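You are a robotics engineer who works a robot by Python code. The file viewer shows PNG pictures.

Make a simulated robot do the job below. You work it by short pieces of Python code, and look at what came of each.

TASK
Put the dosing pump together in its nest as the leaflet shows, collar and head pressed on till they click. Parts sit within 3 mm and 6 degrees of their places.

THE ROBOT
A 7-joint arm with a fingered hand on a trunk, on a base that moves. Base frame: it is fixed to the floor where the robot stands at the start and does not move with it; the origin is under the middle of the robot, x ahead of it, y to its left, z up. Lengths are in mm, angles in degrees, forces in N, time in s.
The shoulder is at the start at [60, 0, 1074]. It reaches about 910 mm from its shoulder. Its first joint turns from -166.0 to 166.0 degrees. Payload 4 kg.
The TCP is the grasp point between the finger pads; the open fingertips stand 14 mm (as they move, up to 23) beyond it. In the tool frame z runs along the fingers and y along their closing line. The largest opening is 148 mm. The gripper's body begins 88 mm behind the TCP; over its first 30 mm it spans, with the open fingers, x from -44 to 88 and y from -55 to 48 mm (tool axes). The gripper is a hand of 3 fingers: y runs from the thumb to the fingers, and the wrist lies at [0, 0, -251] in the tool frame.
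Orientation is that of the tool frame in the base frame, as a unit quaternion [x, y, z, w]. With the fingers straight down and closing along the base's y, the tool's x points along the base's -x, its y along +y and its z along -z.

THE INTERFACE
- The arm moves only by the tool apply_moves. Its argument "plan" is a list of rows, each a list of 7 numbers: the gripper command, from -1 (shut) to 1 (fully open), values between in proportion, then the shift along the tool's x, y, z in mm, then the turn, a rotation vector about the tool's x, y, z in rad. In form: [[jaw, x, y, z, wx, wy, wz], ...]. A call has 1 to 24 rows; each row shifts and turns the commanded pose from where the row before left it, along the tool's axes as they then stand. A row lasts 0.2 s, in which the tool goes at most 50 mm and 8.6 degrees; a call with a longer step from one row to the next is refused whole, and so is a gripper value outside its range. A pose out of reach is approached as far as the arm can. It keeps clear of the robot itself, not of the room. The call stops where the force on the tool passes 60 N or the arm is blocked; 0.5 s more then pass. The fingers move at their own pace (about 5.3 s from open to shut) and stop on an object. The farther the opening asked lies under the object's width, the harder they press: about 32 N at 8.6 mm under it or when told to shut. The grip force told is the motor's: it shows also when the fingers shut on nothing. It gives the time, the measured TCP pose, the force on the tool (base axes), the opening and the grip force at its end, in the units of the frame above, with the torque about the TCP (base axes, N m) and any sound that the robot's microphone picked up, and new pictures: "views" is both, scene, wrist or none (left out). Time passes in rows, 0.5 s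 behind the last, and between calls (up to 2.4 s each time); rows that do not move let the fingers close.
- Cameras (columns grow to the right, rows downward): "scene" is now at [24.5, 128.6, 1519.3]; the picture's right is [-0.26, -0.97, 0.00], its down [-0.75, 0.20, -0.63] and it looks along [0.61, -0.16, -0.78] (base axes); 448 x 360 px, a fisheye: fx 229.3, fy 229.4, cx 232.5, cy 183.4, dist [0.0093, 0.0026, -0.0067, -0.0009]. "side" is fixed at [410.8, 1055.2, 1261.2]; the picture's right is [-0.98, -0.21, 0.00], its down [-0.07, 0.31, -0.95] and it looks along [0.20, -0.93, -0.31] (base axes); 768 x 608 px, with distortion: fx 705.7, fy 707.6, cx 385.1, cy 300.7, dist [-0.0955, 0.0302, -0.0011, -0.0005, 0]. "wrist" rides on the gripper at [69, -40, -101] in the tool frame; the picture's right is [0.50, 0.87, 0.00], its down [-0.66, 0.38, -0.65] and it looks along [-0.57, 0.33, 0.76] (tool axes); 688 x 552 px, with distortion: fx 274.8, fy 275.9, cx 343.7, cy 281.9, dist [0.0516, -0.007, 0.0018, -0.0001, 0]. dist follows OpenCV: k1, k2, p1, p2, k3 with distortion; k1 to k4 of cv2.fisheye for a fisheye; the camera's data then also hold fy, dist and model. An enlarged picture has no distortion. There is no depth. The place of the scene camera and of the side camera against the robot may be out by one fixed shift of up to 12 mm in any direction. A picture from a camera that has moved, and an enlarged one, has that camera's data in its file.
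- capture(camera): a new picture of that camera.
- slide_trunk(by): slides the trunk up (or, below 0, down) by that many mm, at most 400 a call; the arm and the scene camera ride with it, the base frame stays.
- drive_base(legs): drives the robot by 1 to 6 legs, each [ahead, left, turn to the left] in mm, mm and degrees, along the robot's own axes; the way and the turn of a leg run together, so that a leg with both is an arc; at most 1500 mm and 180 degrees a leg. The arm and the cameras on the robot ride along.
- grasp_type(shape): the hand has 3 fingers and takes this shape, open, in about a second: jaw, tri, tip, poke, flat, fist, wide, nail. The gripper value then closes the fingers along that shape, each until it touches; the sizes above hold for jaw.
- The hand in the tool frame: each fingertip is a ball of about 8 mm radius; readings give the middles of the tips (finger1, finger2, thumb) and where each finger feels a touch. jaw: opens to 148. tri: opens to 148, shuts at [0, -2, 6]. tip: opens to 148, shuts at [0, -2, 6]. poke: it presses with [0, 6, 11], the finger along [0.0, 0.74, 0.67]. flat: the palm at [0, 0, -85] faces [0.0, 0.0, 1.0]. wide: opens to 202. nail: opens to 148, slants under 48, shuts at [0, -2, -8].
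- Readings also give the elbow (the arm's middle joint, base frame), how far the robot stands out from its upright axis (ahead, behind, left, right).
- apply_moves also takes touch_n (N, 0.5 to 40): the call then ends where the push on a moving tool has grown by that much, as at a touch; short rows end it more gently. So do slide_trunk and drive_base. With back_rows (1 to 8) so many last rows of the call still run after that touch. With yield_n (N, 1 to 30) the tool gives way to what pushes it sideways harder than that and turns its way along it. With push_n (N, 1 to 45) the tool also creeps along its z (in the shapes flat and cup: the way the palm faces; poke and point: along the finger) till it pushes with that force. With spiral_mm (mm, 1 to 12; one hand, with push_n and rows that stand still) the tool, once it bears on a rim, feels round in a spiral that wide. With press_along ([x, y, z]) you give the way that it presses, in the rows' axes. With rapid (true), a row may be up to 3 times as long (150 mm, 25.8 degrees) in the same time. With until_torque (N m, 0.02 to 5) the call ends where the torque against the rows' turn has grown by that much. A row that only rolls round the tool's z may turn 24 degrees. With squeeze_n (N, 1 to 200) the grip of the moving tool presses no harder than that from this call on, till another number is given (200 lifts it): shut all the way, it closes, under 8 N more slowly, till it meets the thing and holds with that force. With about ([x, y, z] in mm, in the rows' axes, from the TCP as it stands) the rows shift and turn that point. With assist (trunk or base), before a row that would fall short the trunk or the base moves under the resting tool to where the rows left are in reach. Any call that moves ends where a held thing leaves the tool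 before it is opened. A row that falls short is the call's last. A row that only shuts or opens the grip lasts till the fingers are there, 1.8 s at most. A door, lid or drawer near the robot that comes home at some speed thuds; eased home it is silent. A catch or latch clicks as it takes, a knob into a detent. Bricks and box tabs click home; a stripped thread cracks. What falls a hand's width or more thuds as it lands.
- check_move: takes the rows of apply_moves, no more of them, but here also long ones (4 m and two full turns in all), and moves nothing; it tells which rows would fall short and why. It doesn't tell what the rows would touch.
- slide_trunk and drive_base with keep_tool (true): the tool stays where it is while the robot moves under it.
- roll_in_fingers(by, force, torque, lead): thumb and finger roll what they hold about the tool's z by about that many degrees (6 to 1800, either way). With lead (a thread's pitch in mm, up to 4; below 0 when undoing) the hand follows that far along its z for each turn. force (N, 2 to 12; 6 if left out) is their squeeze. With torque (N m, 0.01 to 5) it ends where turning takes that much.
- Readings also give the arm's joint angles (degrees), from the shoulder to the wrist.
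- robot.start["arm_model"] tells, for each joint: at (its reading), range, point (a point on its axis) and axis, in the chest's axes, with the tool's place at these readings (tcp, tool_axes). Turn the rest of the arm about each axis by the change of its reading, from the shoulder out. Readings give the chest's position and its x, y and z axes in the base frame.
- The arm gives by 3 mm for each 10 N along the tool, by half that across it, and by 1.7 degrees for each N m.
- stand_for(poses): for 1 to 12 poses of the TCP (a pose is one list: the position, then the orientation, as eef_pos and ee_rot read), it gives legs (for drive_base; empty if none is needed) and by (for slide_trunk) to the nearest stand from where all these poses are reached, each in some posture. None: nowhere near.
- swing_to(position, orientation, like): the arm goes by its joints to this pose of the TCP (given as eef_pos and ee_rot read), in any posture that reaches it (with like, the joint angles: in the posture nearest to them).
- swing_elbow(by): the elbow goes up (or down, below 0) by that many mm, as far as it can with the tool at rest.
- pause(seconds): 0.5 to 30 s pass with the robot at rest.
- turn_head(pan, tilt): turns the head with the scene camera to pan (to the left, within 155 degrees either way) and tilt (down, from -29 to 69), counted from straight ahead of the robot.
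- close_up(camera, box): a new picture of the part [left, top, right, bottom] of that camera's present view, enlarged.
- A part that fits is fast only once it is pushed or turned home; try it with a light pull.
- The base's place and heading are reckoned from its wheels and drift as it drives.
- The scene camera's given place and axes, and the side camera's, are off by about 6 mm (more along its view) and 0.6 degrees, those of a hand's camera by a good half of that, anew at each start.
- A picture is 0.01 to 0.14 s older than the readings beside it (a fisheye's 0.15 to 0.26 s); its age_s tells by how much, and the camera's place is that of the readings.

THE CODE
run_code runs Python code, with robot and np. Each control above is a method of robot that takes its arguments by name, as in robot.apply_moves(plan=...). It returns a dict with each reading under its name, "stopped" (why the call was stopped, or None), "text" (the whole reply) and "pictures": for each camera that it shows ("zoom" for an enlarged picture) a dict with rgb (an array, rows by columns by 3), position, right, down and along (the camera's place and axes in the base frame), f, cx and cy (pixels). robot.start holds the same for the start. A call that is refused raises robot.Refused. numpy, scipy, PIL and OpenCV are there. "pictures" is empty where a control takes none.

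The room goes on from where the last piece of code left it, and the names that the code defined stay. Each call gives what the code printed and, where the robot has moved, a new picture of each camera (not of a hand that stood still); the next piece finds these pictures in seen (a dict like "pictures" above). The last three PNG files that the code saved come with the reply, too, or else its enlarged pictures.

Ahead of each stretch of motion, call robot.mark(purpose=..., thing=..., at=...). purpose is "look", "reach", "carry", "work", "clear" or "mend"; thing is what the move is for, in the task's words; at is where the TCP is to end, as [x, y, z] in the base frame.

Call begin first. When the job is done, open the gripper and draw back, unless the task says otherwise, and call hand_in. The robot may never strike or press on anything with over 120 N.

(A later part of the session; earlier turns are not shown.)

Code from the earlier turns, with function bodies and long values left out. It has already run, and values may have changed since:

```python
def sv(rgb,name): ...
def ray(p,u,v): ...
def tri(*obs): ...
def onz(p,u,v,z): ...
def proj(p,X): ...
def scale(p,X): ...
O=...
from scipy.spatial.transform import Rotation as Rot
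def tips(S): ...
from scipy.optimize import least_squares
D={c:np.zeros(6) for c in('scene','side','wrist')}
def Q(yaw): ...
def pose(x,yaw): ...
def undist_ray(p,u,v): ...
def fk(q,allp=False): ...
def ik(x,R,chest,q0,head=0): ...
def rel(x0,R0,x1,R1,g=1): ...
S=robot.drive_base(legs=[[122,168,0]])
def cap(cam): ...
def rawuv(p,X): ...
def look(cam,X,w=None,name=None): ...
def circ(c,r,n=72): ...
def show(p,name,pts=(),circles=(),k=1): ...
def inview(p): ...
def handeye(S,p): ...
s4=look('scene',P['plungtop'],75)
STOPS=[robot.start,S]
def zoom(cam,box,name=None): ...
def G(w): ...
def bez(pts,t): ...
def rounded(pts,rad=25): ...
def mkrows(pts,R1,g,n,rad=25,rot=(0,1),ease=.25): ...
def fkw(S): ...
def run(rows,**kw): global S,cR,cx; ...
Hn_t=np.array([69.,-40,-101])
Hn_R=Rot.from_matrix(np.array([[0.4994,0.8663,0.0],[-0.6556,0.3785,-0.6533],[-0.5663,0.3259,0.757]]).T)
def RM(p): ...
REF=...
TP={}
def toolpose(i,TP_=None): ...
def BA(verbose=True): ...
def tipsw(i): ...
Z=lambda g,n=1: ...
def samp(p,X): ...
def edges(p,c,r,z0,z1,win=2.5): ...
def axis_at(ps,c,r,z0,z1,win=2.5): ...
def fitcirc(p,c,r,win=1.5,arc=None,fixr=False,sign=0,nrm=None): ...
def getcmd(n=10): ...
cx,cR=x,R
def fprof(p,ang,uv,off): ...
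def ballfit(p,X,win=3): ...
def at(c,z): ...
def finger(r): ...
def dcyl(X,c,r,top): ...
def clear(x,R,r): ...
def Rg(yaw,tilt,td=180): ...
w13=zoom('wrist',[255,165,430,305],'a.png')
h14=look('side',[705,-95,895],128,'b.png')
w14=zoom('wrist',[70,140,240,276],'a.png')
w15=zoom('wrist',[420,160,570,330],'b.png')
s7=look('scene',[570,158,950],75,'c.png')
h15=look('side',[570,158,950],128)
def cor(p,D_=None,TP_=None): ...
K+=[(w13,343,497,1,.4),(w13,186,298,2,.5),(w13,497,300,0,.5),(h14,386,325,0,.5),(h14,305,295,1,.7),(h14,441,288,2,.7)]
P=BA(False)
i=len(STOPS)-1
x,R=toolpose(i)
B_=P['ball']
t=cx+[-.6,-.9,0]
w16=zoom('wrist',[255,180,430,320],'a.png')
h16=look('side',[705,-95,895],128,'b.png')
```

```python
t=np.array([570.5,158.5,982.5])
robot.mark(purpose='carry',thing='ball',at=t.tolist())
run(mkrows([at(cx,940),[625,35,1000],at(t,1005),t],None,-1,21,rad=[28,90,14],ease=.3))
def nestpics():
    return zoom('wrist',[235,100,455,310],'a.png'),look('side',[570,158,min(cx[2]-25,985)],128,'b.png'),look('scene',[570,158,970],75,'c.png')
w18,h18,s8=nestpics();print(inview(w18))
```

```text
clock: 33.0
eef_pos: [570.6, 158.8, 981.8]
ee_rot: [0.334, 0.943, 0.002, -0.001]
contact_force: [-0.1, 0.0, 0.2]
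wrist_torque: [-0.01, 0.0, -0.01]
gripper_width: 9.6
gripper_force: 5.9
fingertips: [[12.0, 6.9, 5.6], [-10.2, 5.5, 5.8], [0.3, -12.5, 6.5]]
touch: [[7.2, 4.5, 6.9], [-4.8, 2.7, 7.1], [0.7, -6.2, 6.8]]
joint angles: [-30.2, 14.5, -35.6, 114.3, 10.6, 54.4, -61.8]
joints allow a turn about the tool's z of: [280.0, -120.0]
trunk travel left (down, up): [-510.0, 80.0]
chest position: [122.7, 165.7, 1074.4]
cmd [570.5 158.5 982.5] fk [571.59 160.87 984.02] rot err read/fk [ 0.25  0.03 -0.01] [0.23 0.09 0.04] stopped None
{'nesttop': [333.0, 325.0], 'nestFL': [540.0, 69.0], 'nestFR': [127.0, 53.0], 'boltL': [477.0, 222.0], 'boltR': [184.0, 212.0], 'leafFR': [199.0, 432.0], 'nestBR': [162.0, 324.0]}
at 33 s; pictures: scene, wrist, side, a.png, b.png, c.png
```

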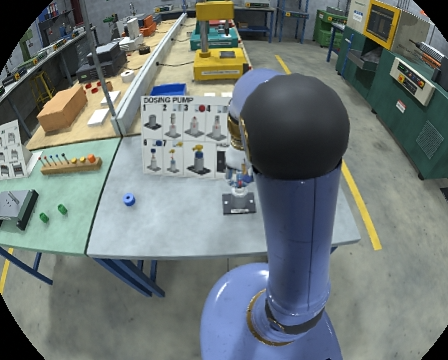

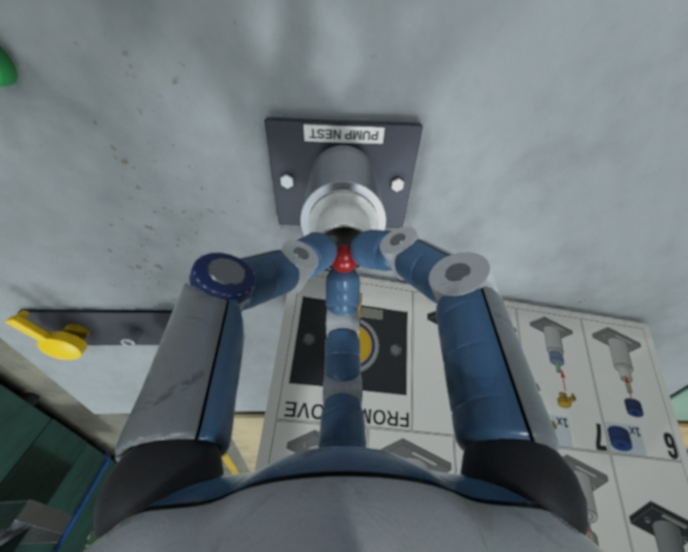

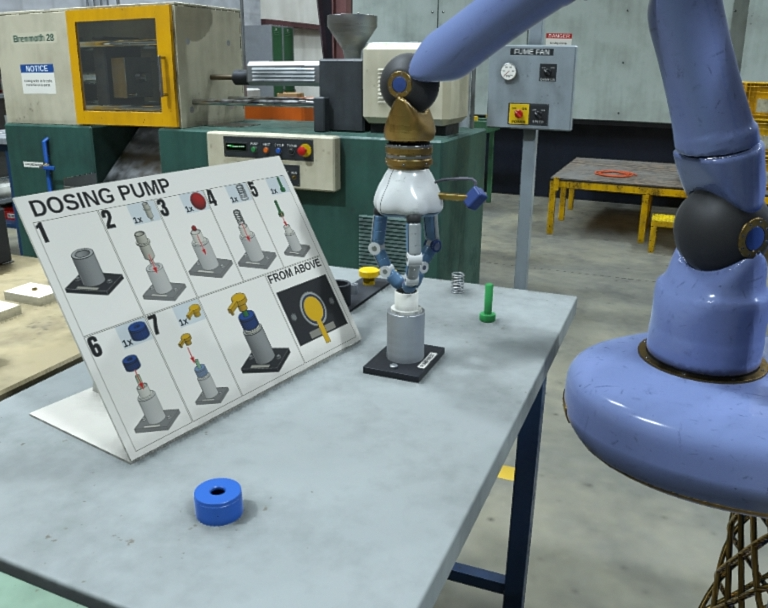

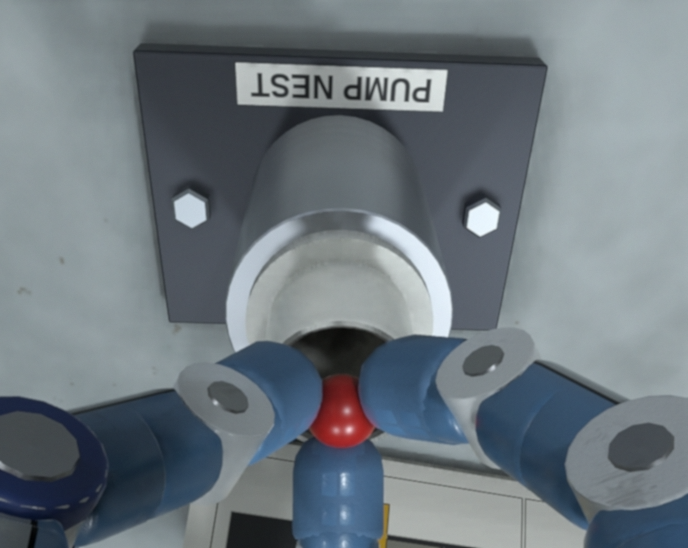

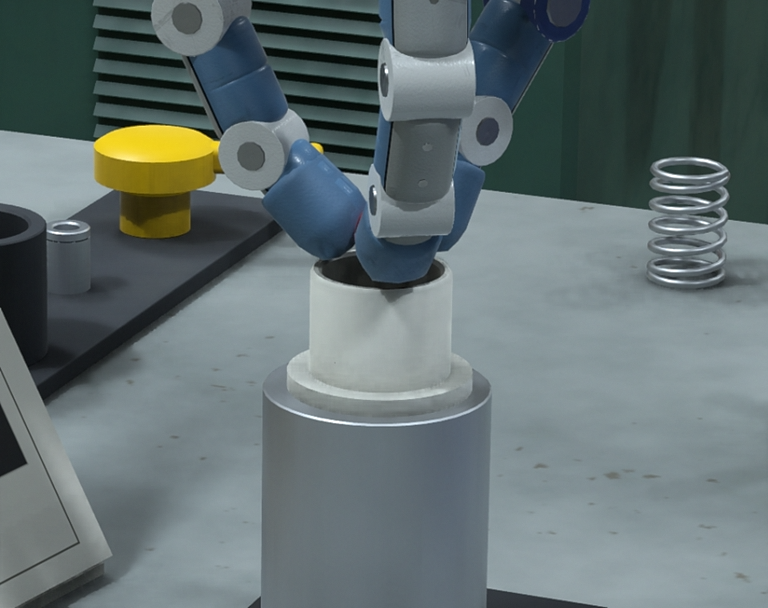

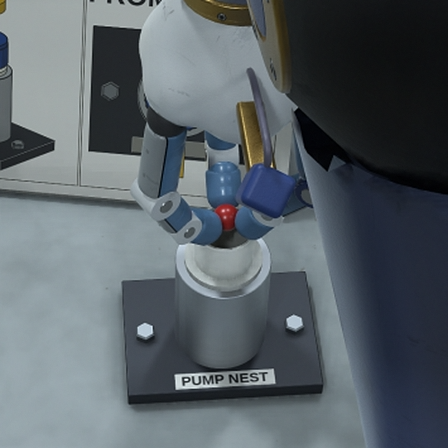

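```python
O['nestFL']+=[(w18,547,66)];O['nestFR']+=[(w18,134,51)];O['boltL']+=[(w18,483,219.5)];O['boltR']+=[(w18,190.5,210)];O['nestBR']+=[(w18,169,322)]
O['ballheld']=[(w18,*ballfit(w18,toolpose(len(STOPS)-1)[0]+[0,0,-7.5])[2]),(s8,226,217)]
robot.mark(purpose='clear',thing='ball',at=cx.tolist())
run(Z(G(24)))
w19,h19,s9=nestpics()
P=BA(False);print(D['wrist'],P['ballheld'],P['nesttop'],P['springtop'],P['plungtop'])
for j in TP: print(j,toolpose(j)[0],toolpose(j)[0]-fkw(STOPS[j])[0],toolpose(j)[0]-STOPS[j].get('cmd',0))
N=P['nesttop']
for a in[(26,880,895),(16,948,960)]: axis_at([h15,s7],N,*a)
print(fitcirc(s7,at(N,965.5),15.5,1.5,sign=-1),fitcirc(w19,at(N,965.5),14,1.5,sign=1))
```

```text
clock: 34.1
eef_pos: [570.7, 158.7, 982.0]
ee_rot: [0.334, 0.943, 0.002, -0.001]
contact_force: [-1.3, 0.5, -0.4]
mean force: [0.08, 0.17, -0.25]
wrist_torque: [-0.02, 0.02, -0.03]
gripper_width: 22.8
gripper_force: 0.0
fingertips: [[16.9, 9.5, 6.2], [-16.4, 10.5, 5.7], [-0.7, -19.4, 5.1]]
joint angles: [-30.2, 14.4, -35.6, 114.3, 10.6, 54.4, -61.8]
joints allow a turn about the tool's z of: [280.0, -120.0]
trunk travel left (down, up): [-510.0, 80.0]
chest position: [122.7, 165.6, 1074.4]
cmd [570.5 158.5 982.5] fk [571.73 160.95 984.6 ] rot err read/fk [ 0.25  0.03 -0.01] [0.28 0.   0.04] stopped None
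[ 0.05  0.29 -3.54 -0.11  0.36  0.03] [567.92 158.66 977.5 ] [571.62 158.34 938.06] [ 535.79 -180.79  895.07] [471.7  -41.55 921.78]
0 [ 303.13 -170.32 1168.11] [-123.03 -166.26   -2.52] [ 303.13 -170.32 1168.11]
1 [ 426.5    -4.83 1168.37] [ 0.34 -0.78 -2.26] [ 426.5    -4.83 1168.37]
2 [721.93 -48.82 985.14] [-1.92 -2.96 -0.75] [ 0.93 -1.82  0.14]
3 [721.19 -47.44 950.66] [-1.68 -2.71  0.11] [-1.71 -0.24 -0.34]
4 [ 570.24  158.16 1038.65] [-0.68 -3.34 -0.02] [ 0.04 -0.14  0.65]
8 [706.69 -93.79 902.68] [-1.72 -2.19 -1.97] [-0.59  1.08 -0.32]
11 [570.57 157.44 982.35] [-1.02 -3.43 -1.67] [ 0.07 -1.06 -0.15]
z 880-895 [571.83 157.13] off [0.   1.08] dia [51.64 51.08]
z 948-960 [571.04 158.02] off [0.62 0.48] dia [31.92 31.96]
(array([571.33, 157.93, 965.5 ]), np.float64(15.361969482538685), 0.07857872670734523, array([224.72, 202.16])) (array([571.  , 159.27, 965.5 ]), np.float64(13.959088868674963), 0.12676400548134037, array([339.62, 388.79]))
at 34 s; pictures: scene, wrist, side, a.png, b.png, c.png
```

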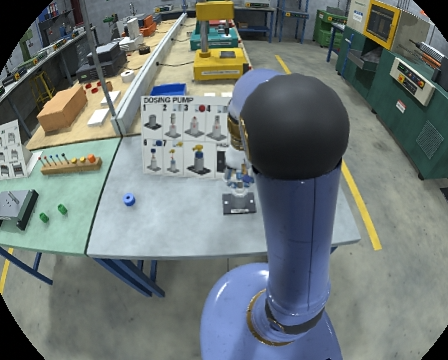

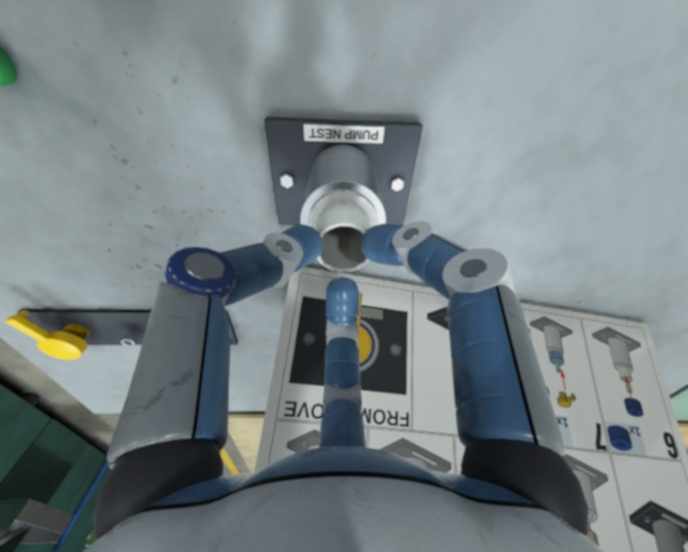

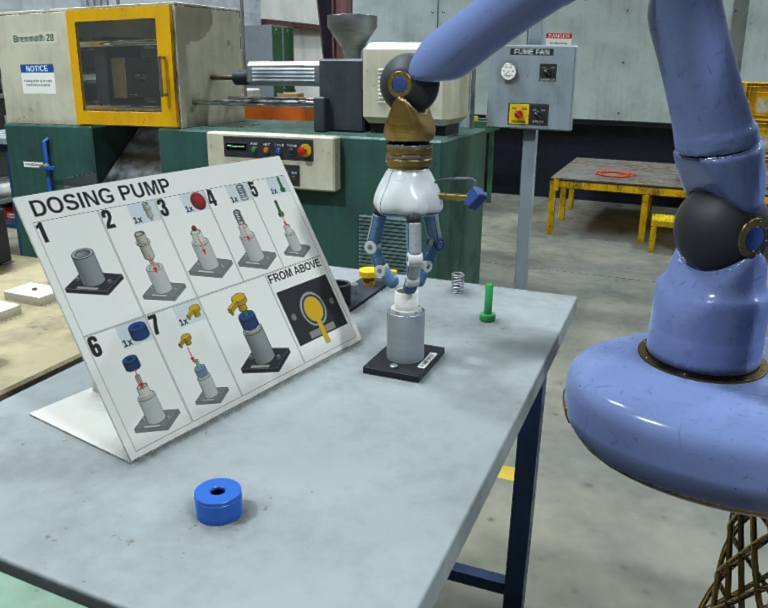

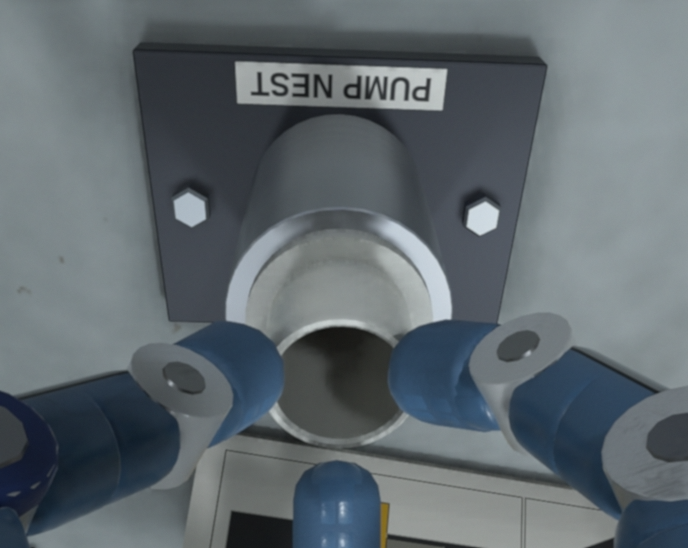

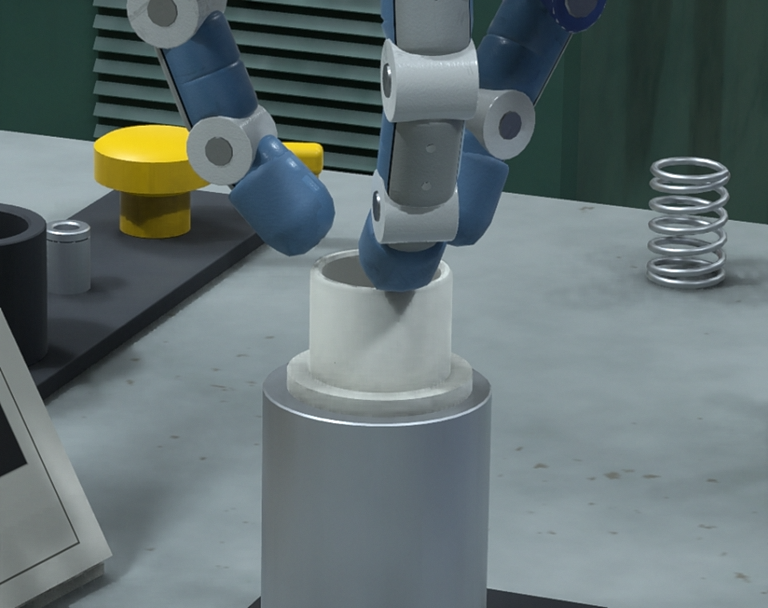

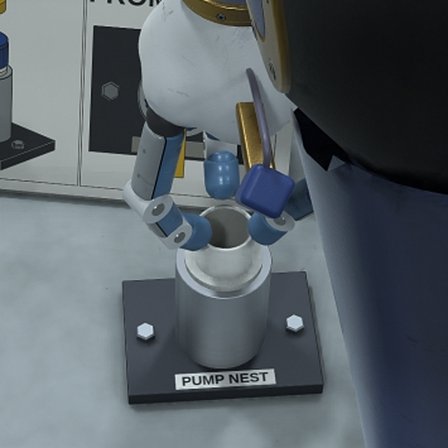

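```python
del O['ballheld']
t=at(P['springtop'],918)+[.3,.3,0]
robot.mark(purpose='reach',thing='spring',at=at(t,895).tolist())
run(mkrows([at(cx,998),at(t,975),t],None,G(40),16,rad=[12,40],ease=.3))
w20=zoom('wrist',[255,165,430,320],'a.png');h20=look('side',at(t,895),128,'b.png');s10=look('scene',at(t,895),75,'c.png');print(inview(w20),inview(s10),proj(cor(h20),tips(S)),proj(cor(w20),tips(S)))
```

```text
clock: 37.9
eef_pos: [537.8, -179.8, 916.2]
ee_rot: [0.334, 0.943, 0.001, -0.001]
contact_force: [0.4, 0.0, -0.4]
wrist_torque: [-0.01, -0.02, -0.02]
gripper_width: 38.8
gripper_force: 0.1
fingertips: [[24.7, 14.3, 5.6], [-23.2, 13.3, 6.2], [-0.4, -28.4, 5.9]]
joint angles: [18.4, 38.6, -36.7, 94.0, 26.7, 56.4, -115.2]
joints allow a turn about the tool's z of: [310.0, -120.0]
trunk travel left (down, up): [-510.0, 80.0]
chest position: [122.7, 165.5, 1074.5]
cmd [ 536.09 -180.49  918.  ] fk [ 538.29 -178.31  918.23] rot err read/fk [ 0.15  0.07 -0.01] [ 0.05 -0.08  0.03] stopped None
{'springtop': [334.0, 270.0]} {'post': [8.0, 80.0], 'headtop': [89.0, 68.0], 'springtop': [206.0, 221.0], 'plungtop': [81.0, 314.0], 'trayboltR': [117.0, 70.0], 'trayFR': [145.0, 117.0], 'spouttip': [121.0, 120.0]} [[402.58 279.71]
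 [292.88 247.4 ]
 [443.13 239.57]] [[533.86 253.68]
 [342.71 476.02]
 [152.33 254.97]]
at 38 s; pictures: scene, wrist, side, a.png, b.png, c.png
```

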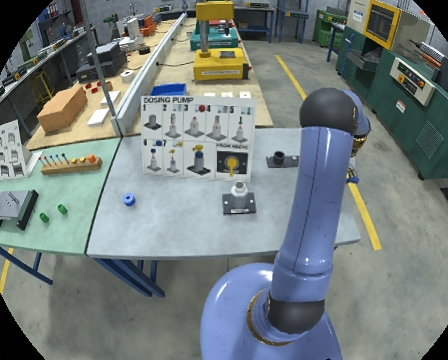

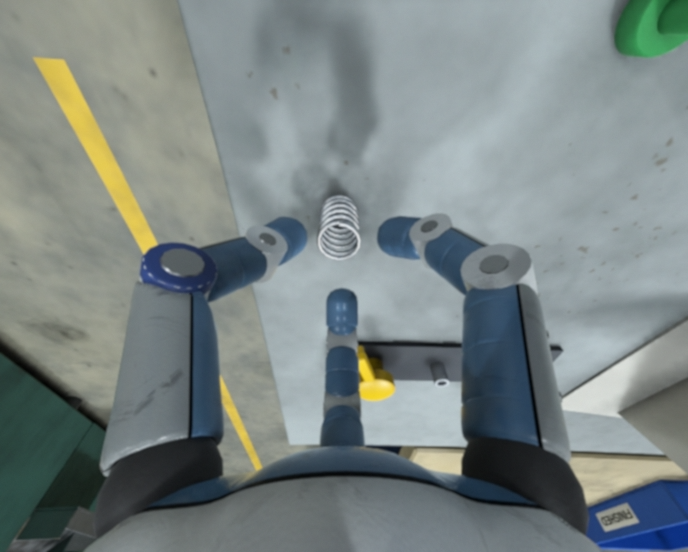

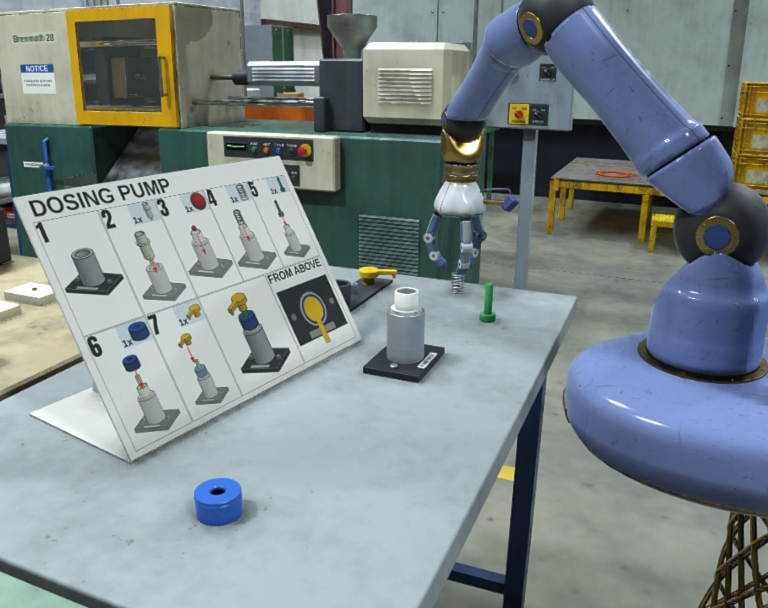

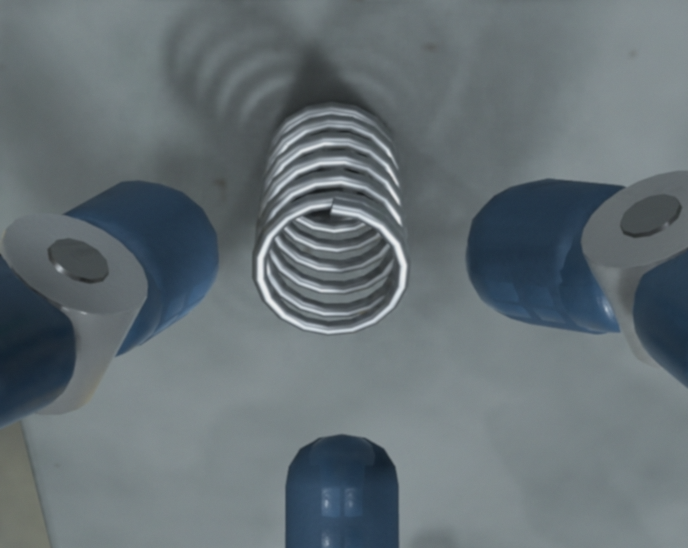

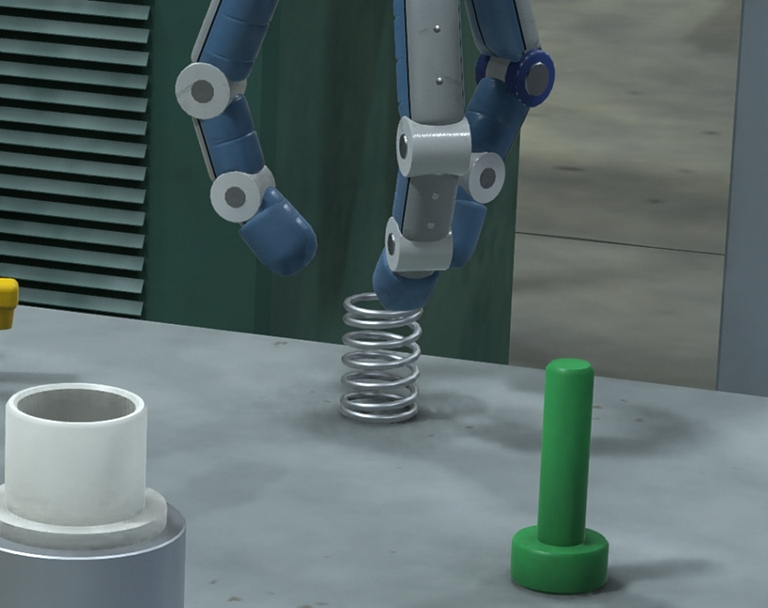

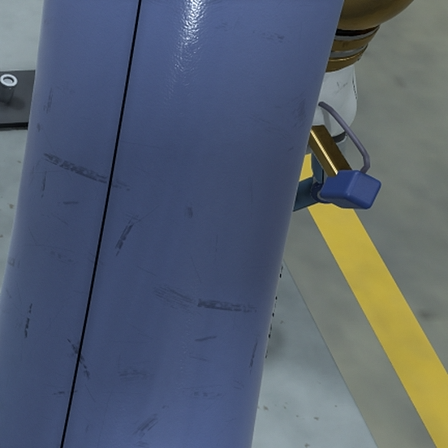

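```python
def locate(obs,tp):
    i=len(STOPS)-1
    def f(d):
        T={i:np.r_[d,0,0,0]};x,R=toolpose(i,T);r=list(d/1.5)
        for p,u,v,X in obs:
            q=cor(p,None,T);r+=list((proj(q,X)-[u,v])*scale(q,X)/.2)
        for p,u,v,j in tp:
            q=cor(p);X=x+R.apply(S['fingertips'][j]);r+=list((proj(q,X)-[u,v])*scale(q,X)/.6)
        return r
    TP[i]=np.r_[least_squares(f,np.zeros(3)).x,0,0,0];print('tool',toolpose(i)[0],'cmd',cx);return toolpose(i)[0]
x=locate([(w20,331,267,P['springtop'])],[(h20,402,283,0),(h20,289,249,1),(h20,447,241,2)])
d=at(P['springtop'],894)-x;print(d);assert np.abs(d[:2]).max()<3.5
t=cx+d
run(mkrows([at(t,cx[2]-8),t],None,G(40),5,rad=5)+Z(-1,2),squeeze_n=6)
w21=zoom('wrist',[255,165,430,320],'a.png');h21=look('side',at(t,895),128,'b.png')
```

```text
tool [ 538.28 -179.42  916.01] cmd [ 536.09 -180.49  918.  ]
[ -2.49  -1.37 -22.01]
clock: 40.6
eef_pos: [534.9, -182.5, 894.5]
ee_rot: [0.334, 0.943, 0.0, 0.002]
contact_force: [0.0, -0.2, 0.1]
mean force: [0.01, 0.05, 0.27]
wrist_torque: [0.01, -0.03, -0.04]
gripper_width: 20.2
gripper_force: 5.9
fingertips: [[14.8, 9.0, 4.7], [-16.9, 10.1, 6.1], [-1.1, -17.5, 6.2]]
touch: [[9.2, 6.8, 6.2], [-12.0, 7.6, 6.2], [-0.5, -10.5, 5.9]]
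joint angles: [19.6, 40.3, -35.3, 95.1, 27.8, 53.5, -116.4]
joints allow a turn about the tool's z of: [310.0, -120.0]
trunk travel left (down, up): [-510.0, 80.0]
chest position: [122.7, 165.5, 1074.5]
cmd [ 533.6  -181.86  895.99] fk [ 536.03 -180.27  896.75] rot err read/fk [-0.08 -0.22 -0.01] [-0.03 -0.13  0.06] stopped None
at 41 s; pictures: scene, wrist, side, a.png, b.png
```

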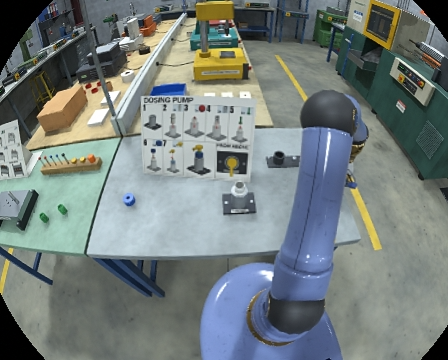

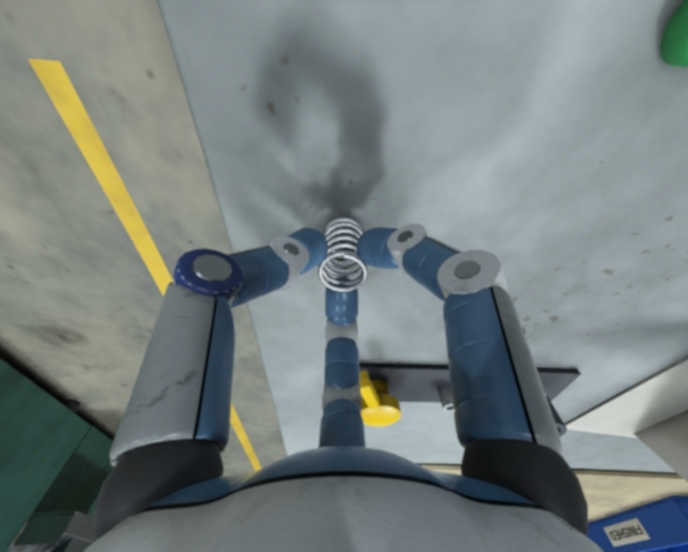

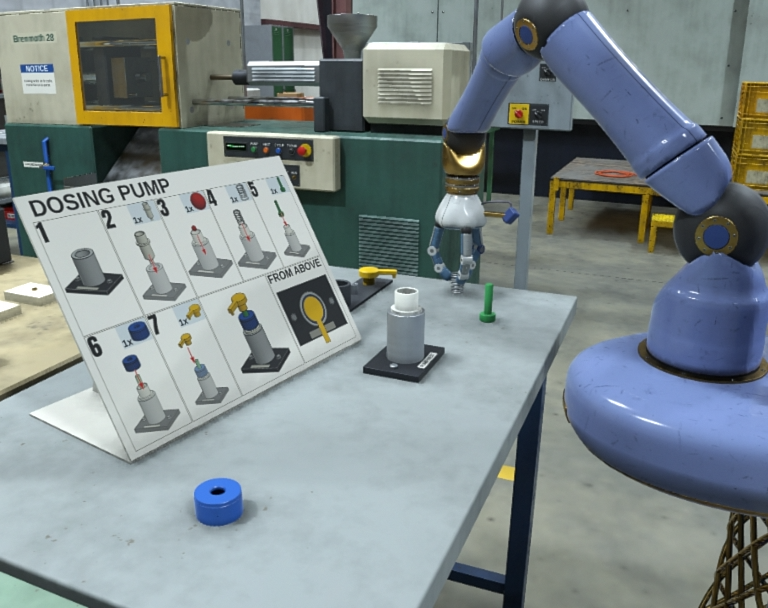

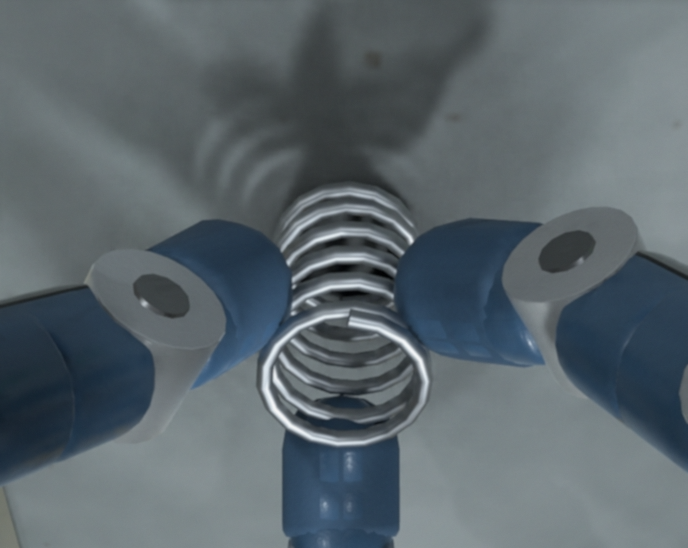

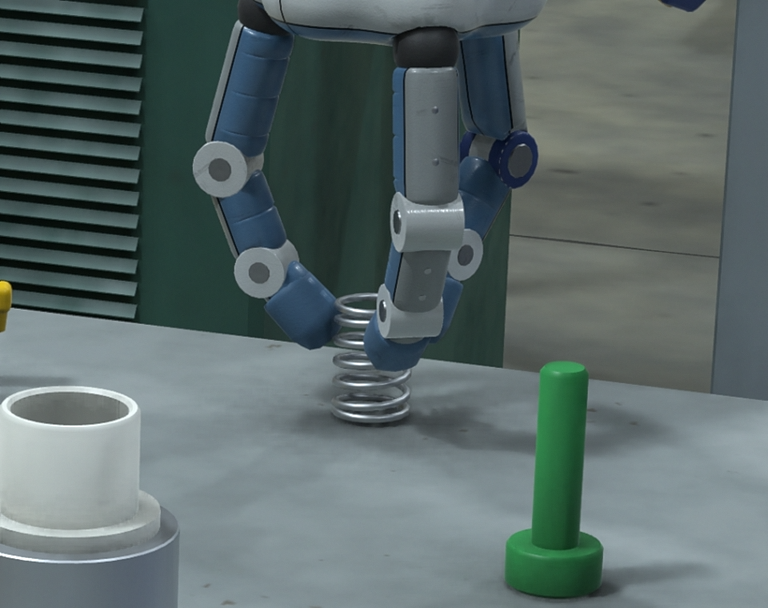

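```python
t=np.array([569.7,159.2,1005])
robot.mark(purpose='carry',thing='spring',at=at(t,982).tolist())
run(mkrows([at(cx,965),[566,120,1024],at(t,1022),t],None,-1,19,rad=[50,40,14],ease=.3))
w22,h22,s11=nestpics()
for a in[(26,880,895),(16,948,960)]: axis_at([h22,s11],N,*a)
BD=np.array([571.05,158.7,965.5])
C=[(at(BD,972),12),(at(BD,1006),12),(BD,15.5)]
show(h22,'b.png',[],C,2);show(s11,'c.png',[],C,3)
```

```text
clock: 44.7
eef_pos: [570.8, 159.2, 1004.2]
ee_rot: [0.334, 0.943, 0.0, 0.001]
contact_force: [0.8, 0.0, 0.3]
wrist_torque: [-0.01, 0.04, 0.04]
gripper_width: 20.1
gripper_force: 6.3
fingertips: [[15.1, 9.0, 6.6], [-16.9, 10.1, 6.1], [-1.1, -17.5, 6.2]]
touch: [[10.6, 7.0, 5.8], [-12.3, 7.6, 6.0], [0.1, -11.2, 6.8]]
joint angles: [-30.2, 12.2, -34.9, 112.6, 8.2, 57.6, -59.6]
joints allow a turn about the tool's z of: [280.0, -120.0]
trunk travel left (down, up): [-510.0, 80.0]
chest position: [122.7, 165.6, 1074.3]
cmd [ 569.7  159.2 1005. ] fk [ 571.07  161.32 1005.23] rot err read/fk [-0.04 -0.11 -0.01] [-0.03 -0.01  0.1 ] stopped None
z 880-895 [571.3  158.08] off [0.36 0.34] dia [52.04 52.08]
z 948-960 [571.   158.01] off [0.66 0.5 ] dia [31.92 31.84]
at 45 s; pictures: scene, wrist, side, a.png, b.png, c.png
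```

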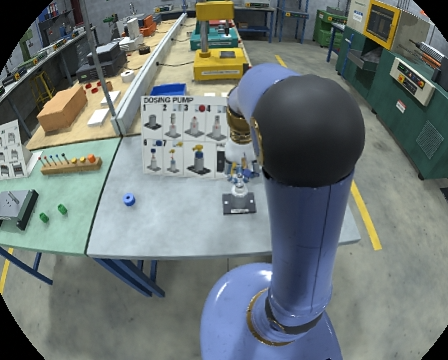

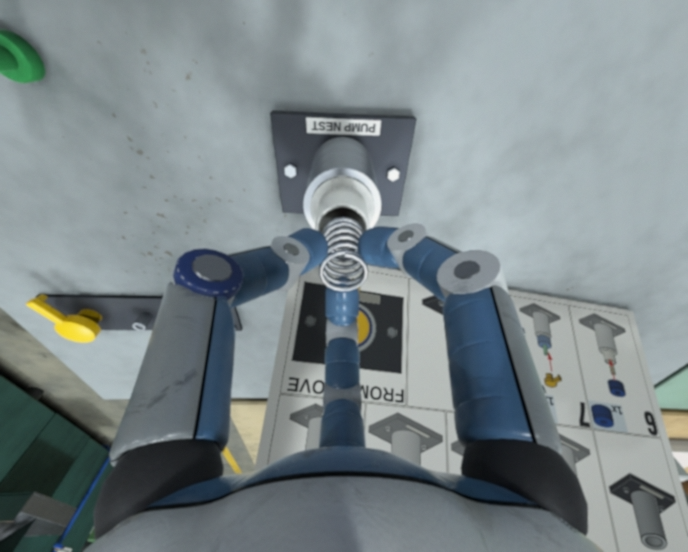

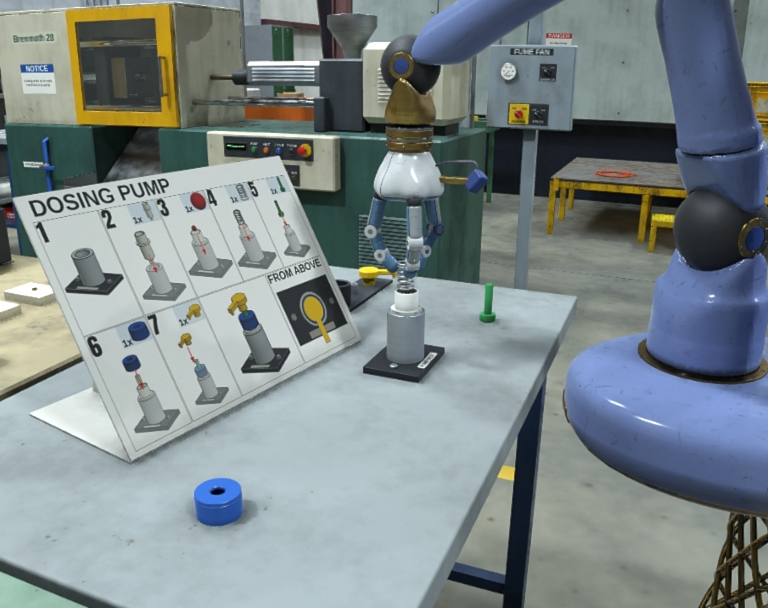

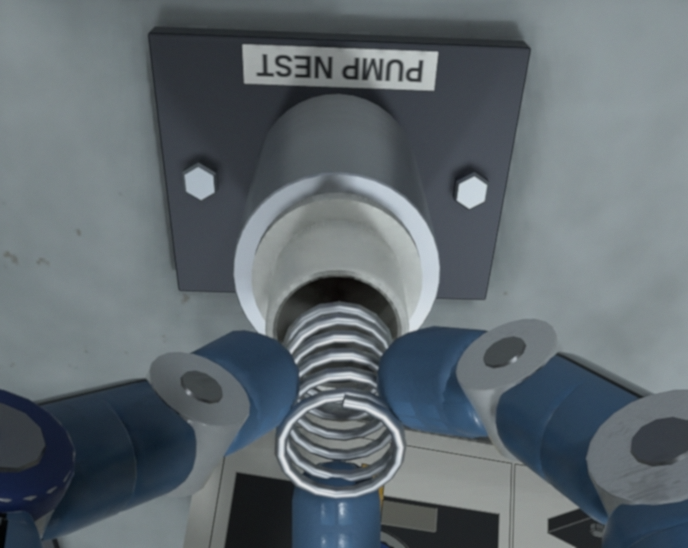

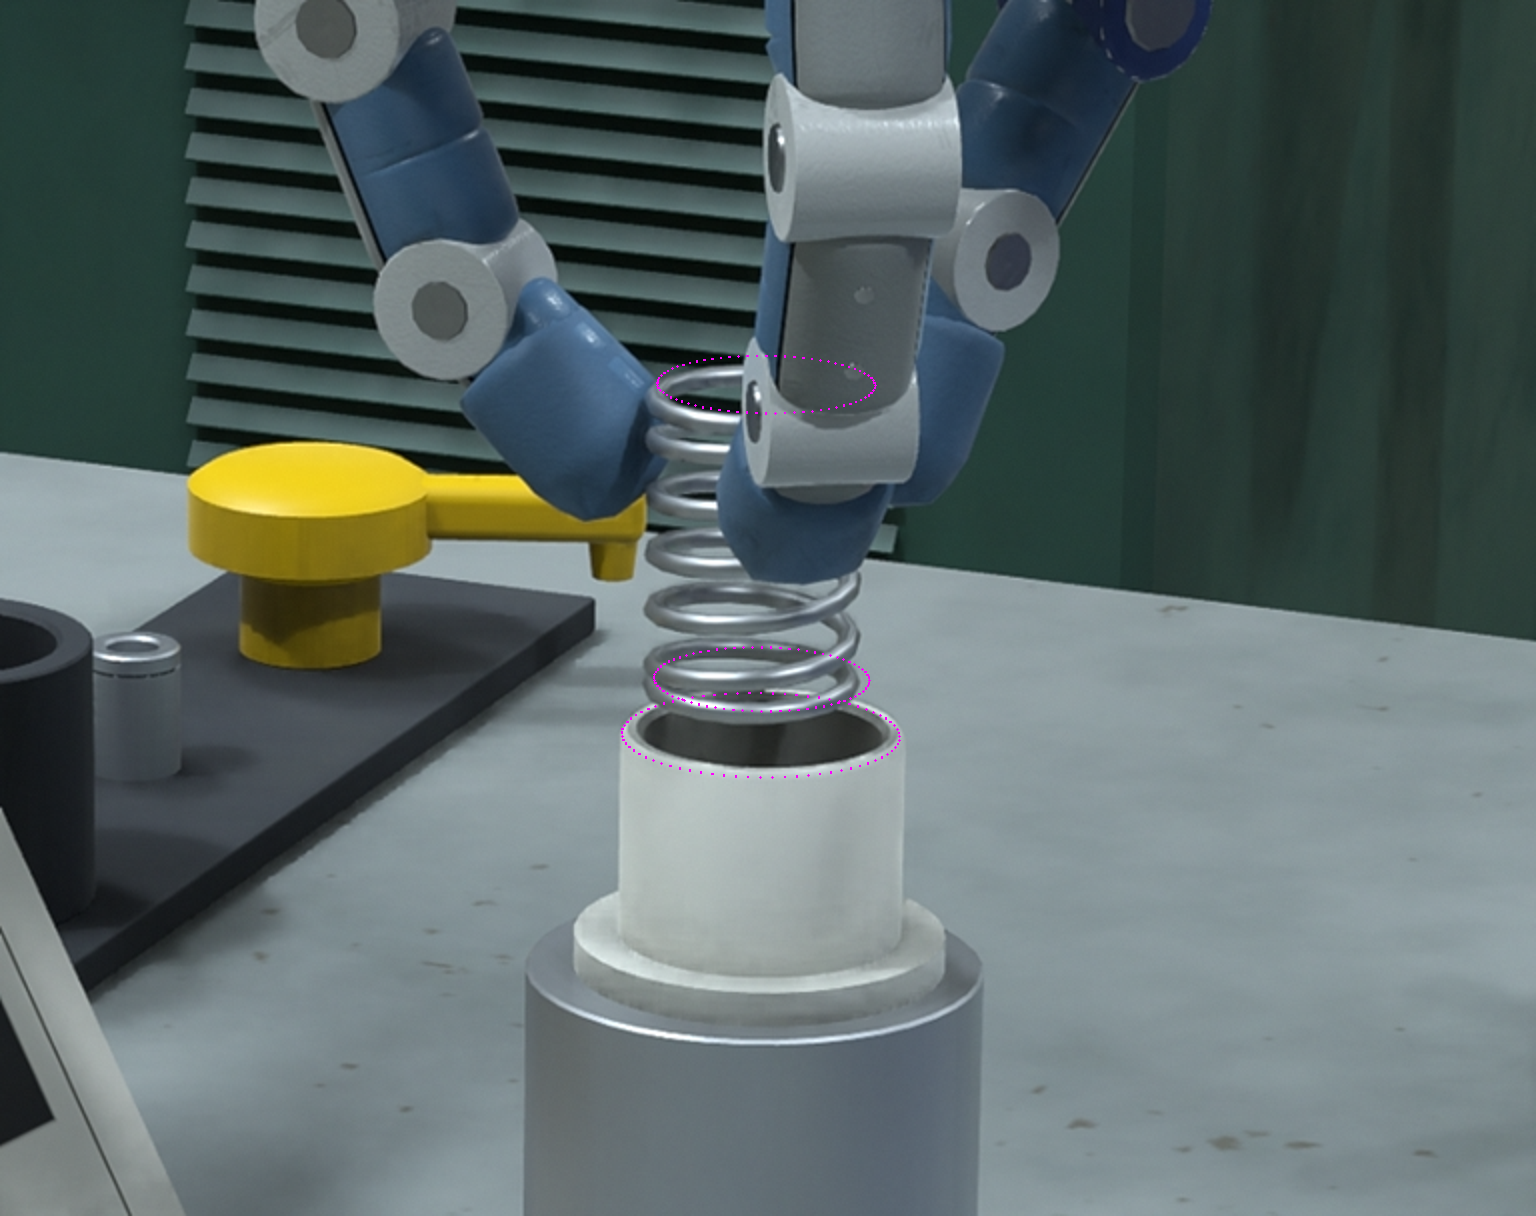

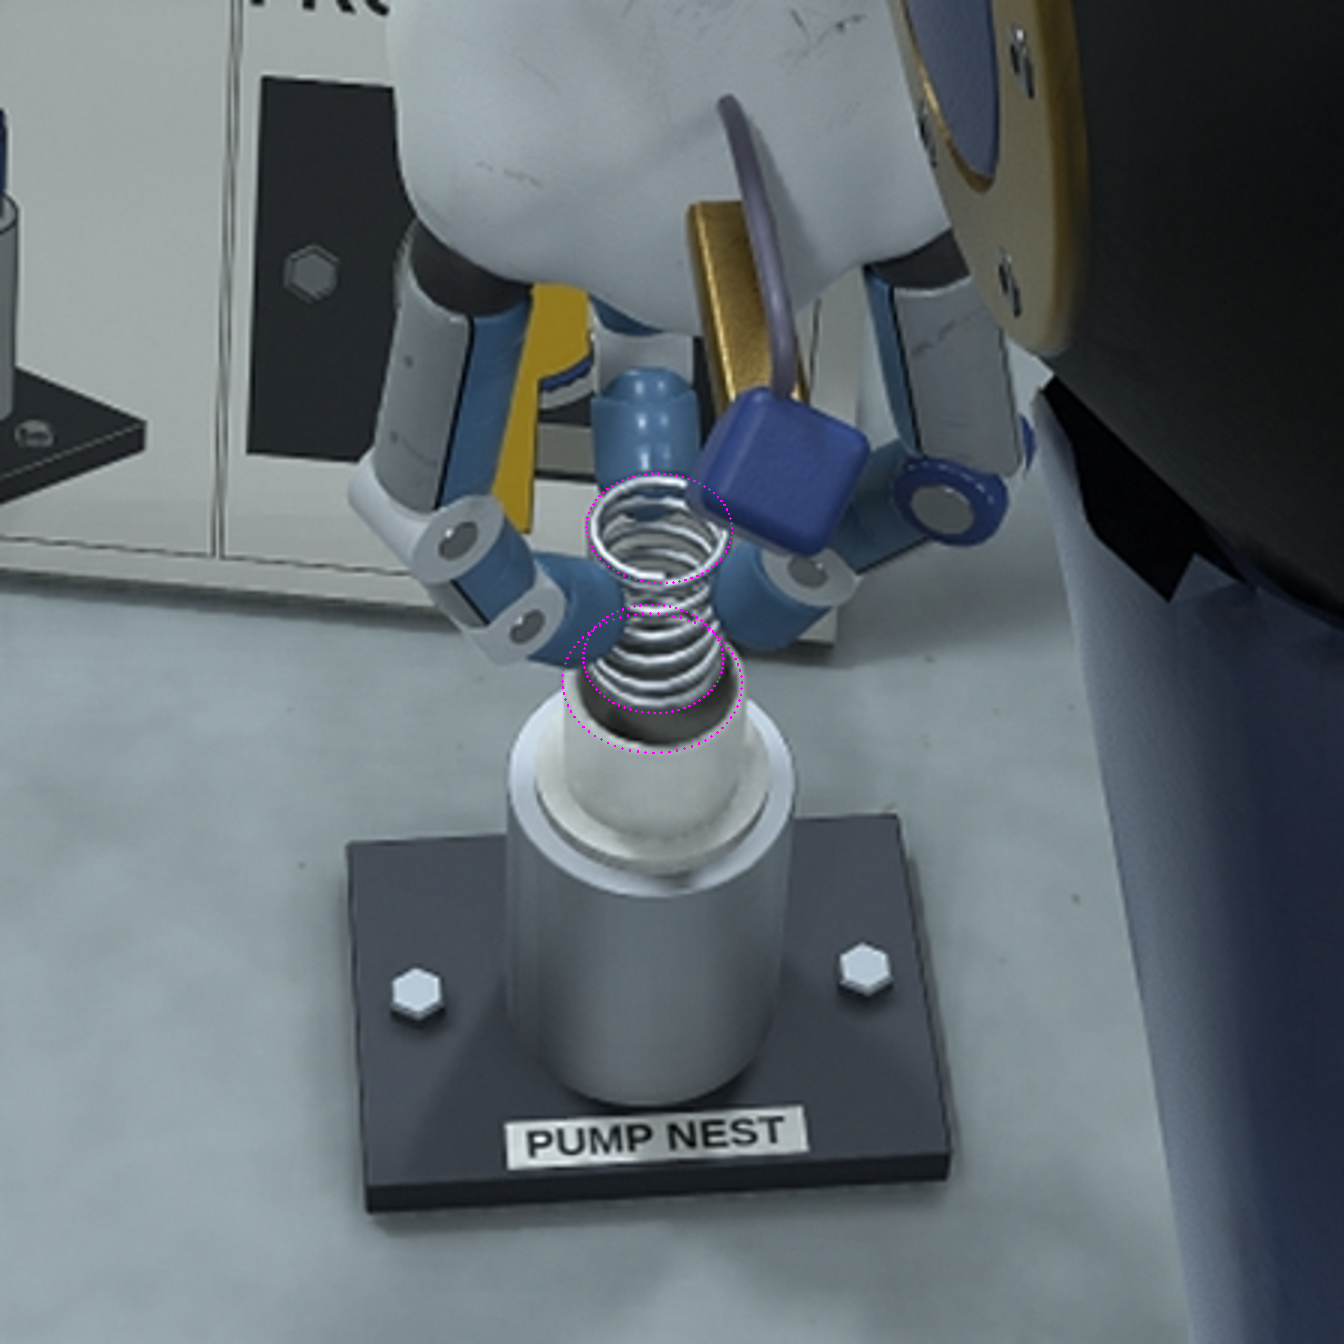

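```python
t=cx+[-1.1,-.4,0]
run(mkrows([at(t,1001),at(t,982.3)],None,-1,6,rad=3),touch_n=3)
if not S['stopped']:
    robot.mark(purpose='clear',thing='spring',at=cx.tolist())
    run(Z(G(31)))
w23,h23,s12=nestpics()
pl=P['plungtop'];s13=look('scene',pl-[0,0,30],75);h24=look('side',pl-[0,0,30],128)
for a in[(6.5,885,900),(6.5,903,917),(13,862,869)]: axis_at([h24,s4],pl,*a)
```

```text
clock: 46.2
eef_pos: [568.2, 159.6, 981.4]
ee_rot: [0.334, 0.943, 0.0, 0.002]
contact_force: [-0.2, 0.0, -0.8]
wrist_torque: [0.0, -0.01, 0.03]
gripper_width: 20.1
gripper_force: 5.5
fingertips: [[15.1, 9.0, 6.6], [-16.9, 10.1, 6.1], [-1.1, -17.5, 6.2]]
touch: [[10.4, 7.1, 5.6], [-12.3, 6.8, 6.1], [-0.1, -11.3, 5.7]]
joint angles: [-29.4, 13.8, -34.2, 115.0, 9.6, 53.8, -60.7]
joints allow a turn about the tool's z of: [280.0, -120.0]
trunk travel left (down, up): [-510.0, 80.0]
chest position: [122.6, 165.6, 1074.3]
cmd [568.6 158.8 982.3] fk [569.27 161.61 983.48] rot err read/fk [-0.08 -0.22 -0.01] [ 0.02 -0.1  -0.02] stopped None
clock: 47.4
eef_pos: [568.3, 159.7, 981.1]
ee_rot: [0.334, 0.943, 0.0, 0.002]
contact_force: [0.4, -0.1, -0.1]
mean force: [0.24, -0.04, -0.18]
wrist_torque: [-0.02, 0.02, 0.0]
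gripper_width: 29.9
gripper_force: 0.0
fingertips: [[20.1, 11.9, 6.1], [-19.7, 11.7, 5.8], [0.1, -23.7, 6.1]]
joint angles: [-29.4, 13.8, -34.1, 115.0, 9.6, 53.7, -60.7]
joints allow a turn about the tool's z of: [280.0, -120.0]
trunk travel left (down, up): [-510.0, 80.0]
chest position: [122.7, 165.6, 1074.3]
cmd [568.6 158.8 982.3] fk [569.7  162.23 983.4 ] rot err read/fk [-0.08 -0.22 -0.01] [ 0.03 -0.19  0.08] stopped None
z 885-900 [471.76 -41.12] off [-0.08 -0.34] dia [12.8  12.76]
z 903-917 [471.69 -41.02] off [-0.02 -0.36] dia [12.84 12.8 ]
z 862-869 [471.82 -41.06] off [-0.14 -0.42] dia [26. 26.]
at 47 s; pictures: scene, wrist, side, a.png, b.png, c.png
```

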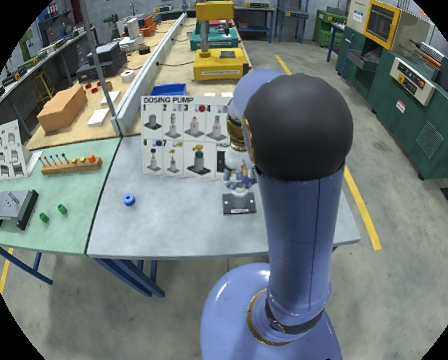

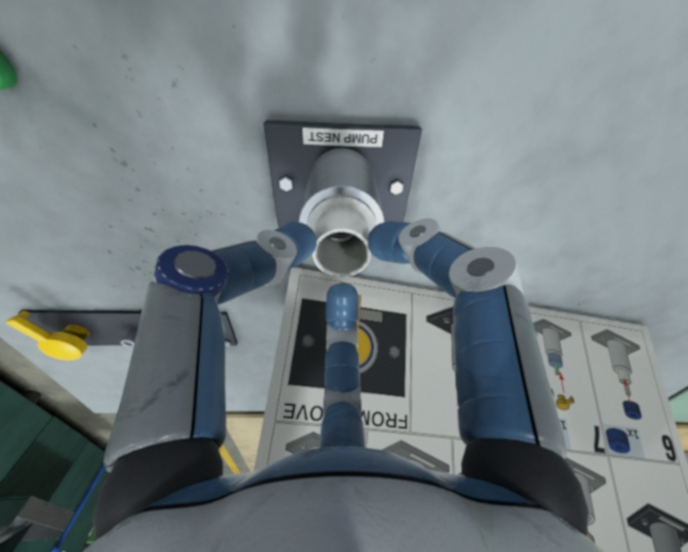

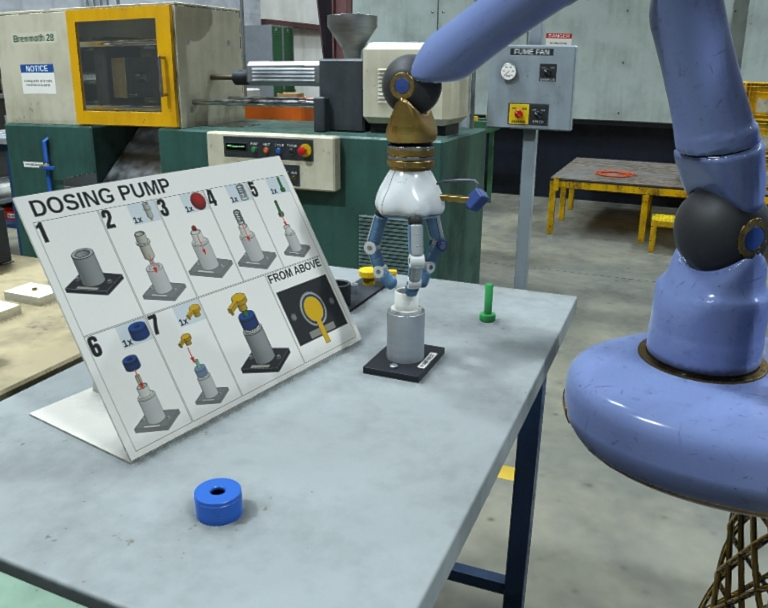

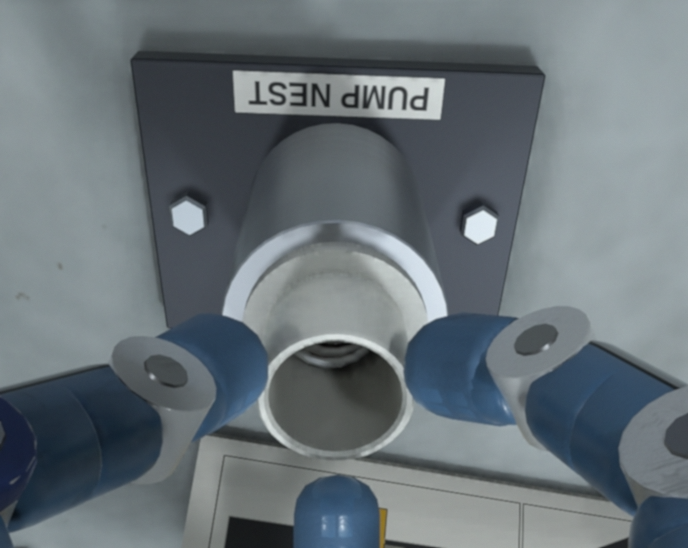

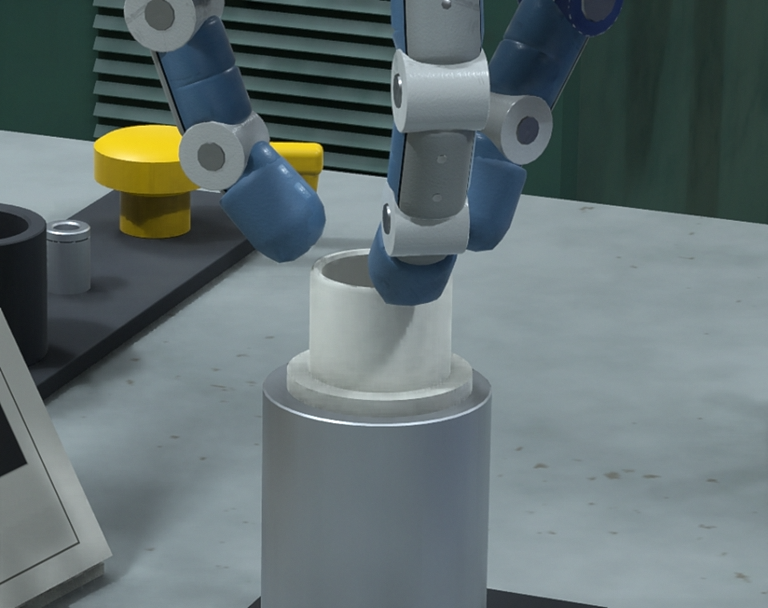

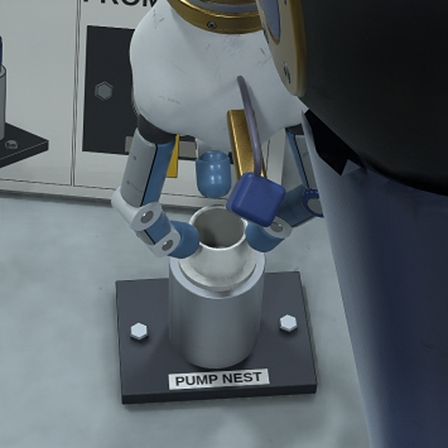

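```python
t=at(pl,942)+[-1.2,0,0]
robot.mark(purpose='reach',thing='plunger',at=at(pl,917).tolist())
run(mkrows([at(cx,997),at(t,985),t],None,G(31),12,rad=[12,30],ease=.3))
w24=zoom('wrist',[255,145,430,320],'a.png');h25=look('side',at(t,910),128,'b.png');print(inview(w24),proj(cor(h25),tips(S)))
```

```text
clock: 50.3
eef_pos: [471.9, -42.1, 941.0]
ee_rot: [0.335, 0.942, 0.001, 0.0]
contact_force: [0.1, 0.9, 0.0]
wrist_torque: [0.0, 0.0, 0.01]
gripper_width: 30.1
gripper_force: 0.0
fingertips: [[20.1, 11.9, 6.1], [-19.7, 11.7, 5.8], [0.1, -23.7, 6.1]]
joint angles: [-4.7, 15.4, -45.1, 124.2, 15.3, 45.8, -101.3]
joints allow a turn about the tool's z of: [320.0, -80.0]
trunk travel left (down, up): [-510.0, 80.0]
chest position: [122.6, 165.5, 1074.4]
cmd [470.5  -41.55 942.  ] fk [471.88 -39.73 942.81] rot err read/fk [ 0.11 -0.04 -0.15] [ 0.03 -0.06  0.15] stopped None
{'plungtop': [346.0, 315.0]} [[405.43 237.13]
 [295.84 202.32]
 [440.42 197.07]]
at 50 s; pictures: scene, wrist, side, a.png, b.png
```

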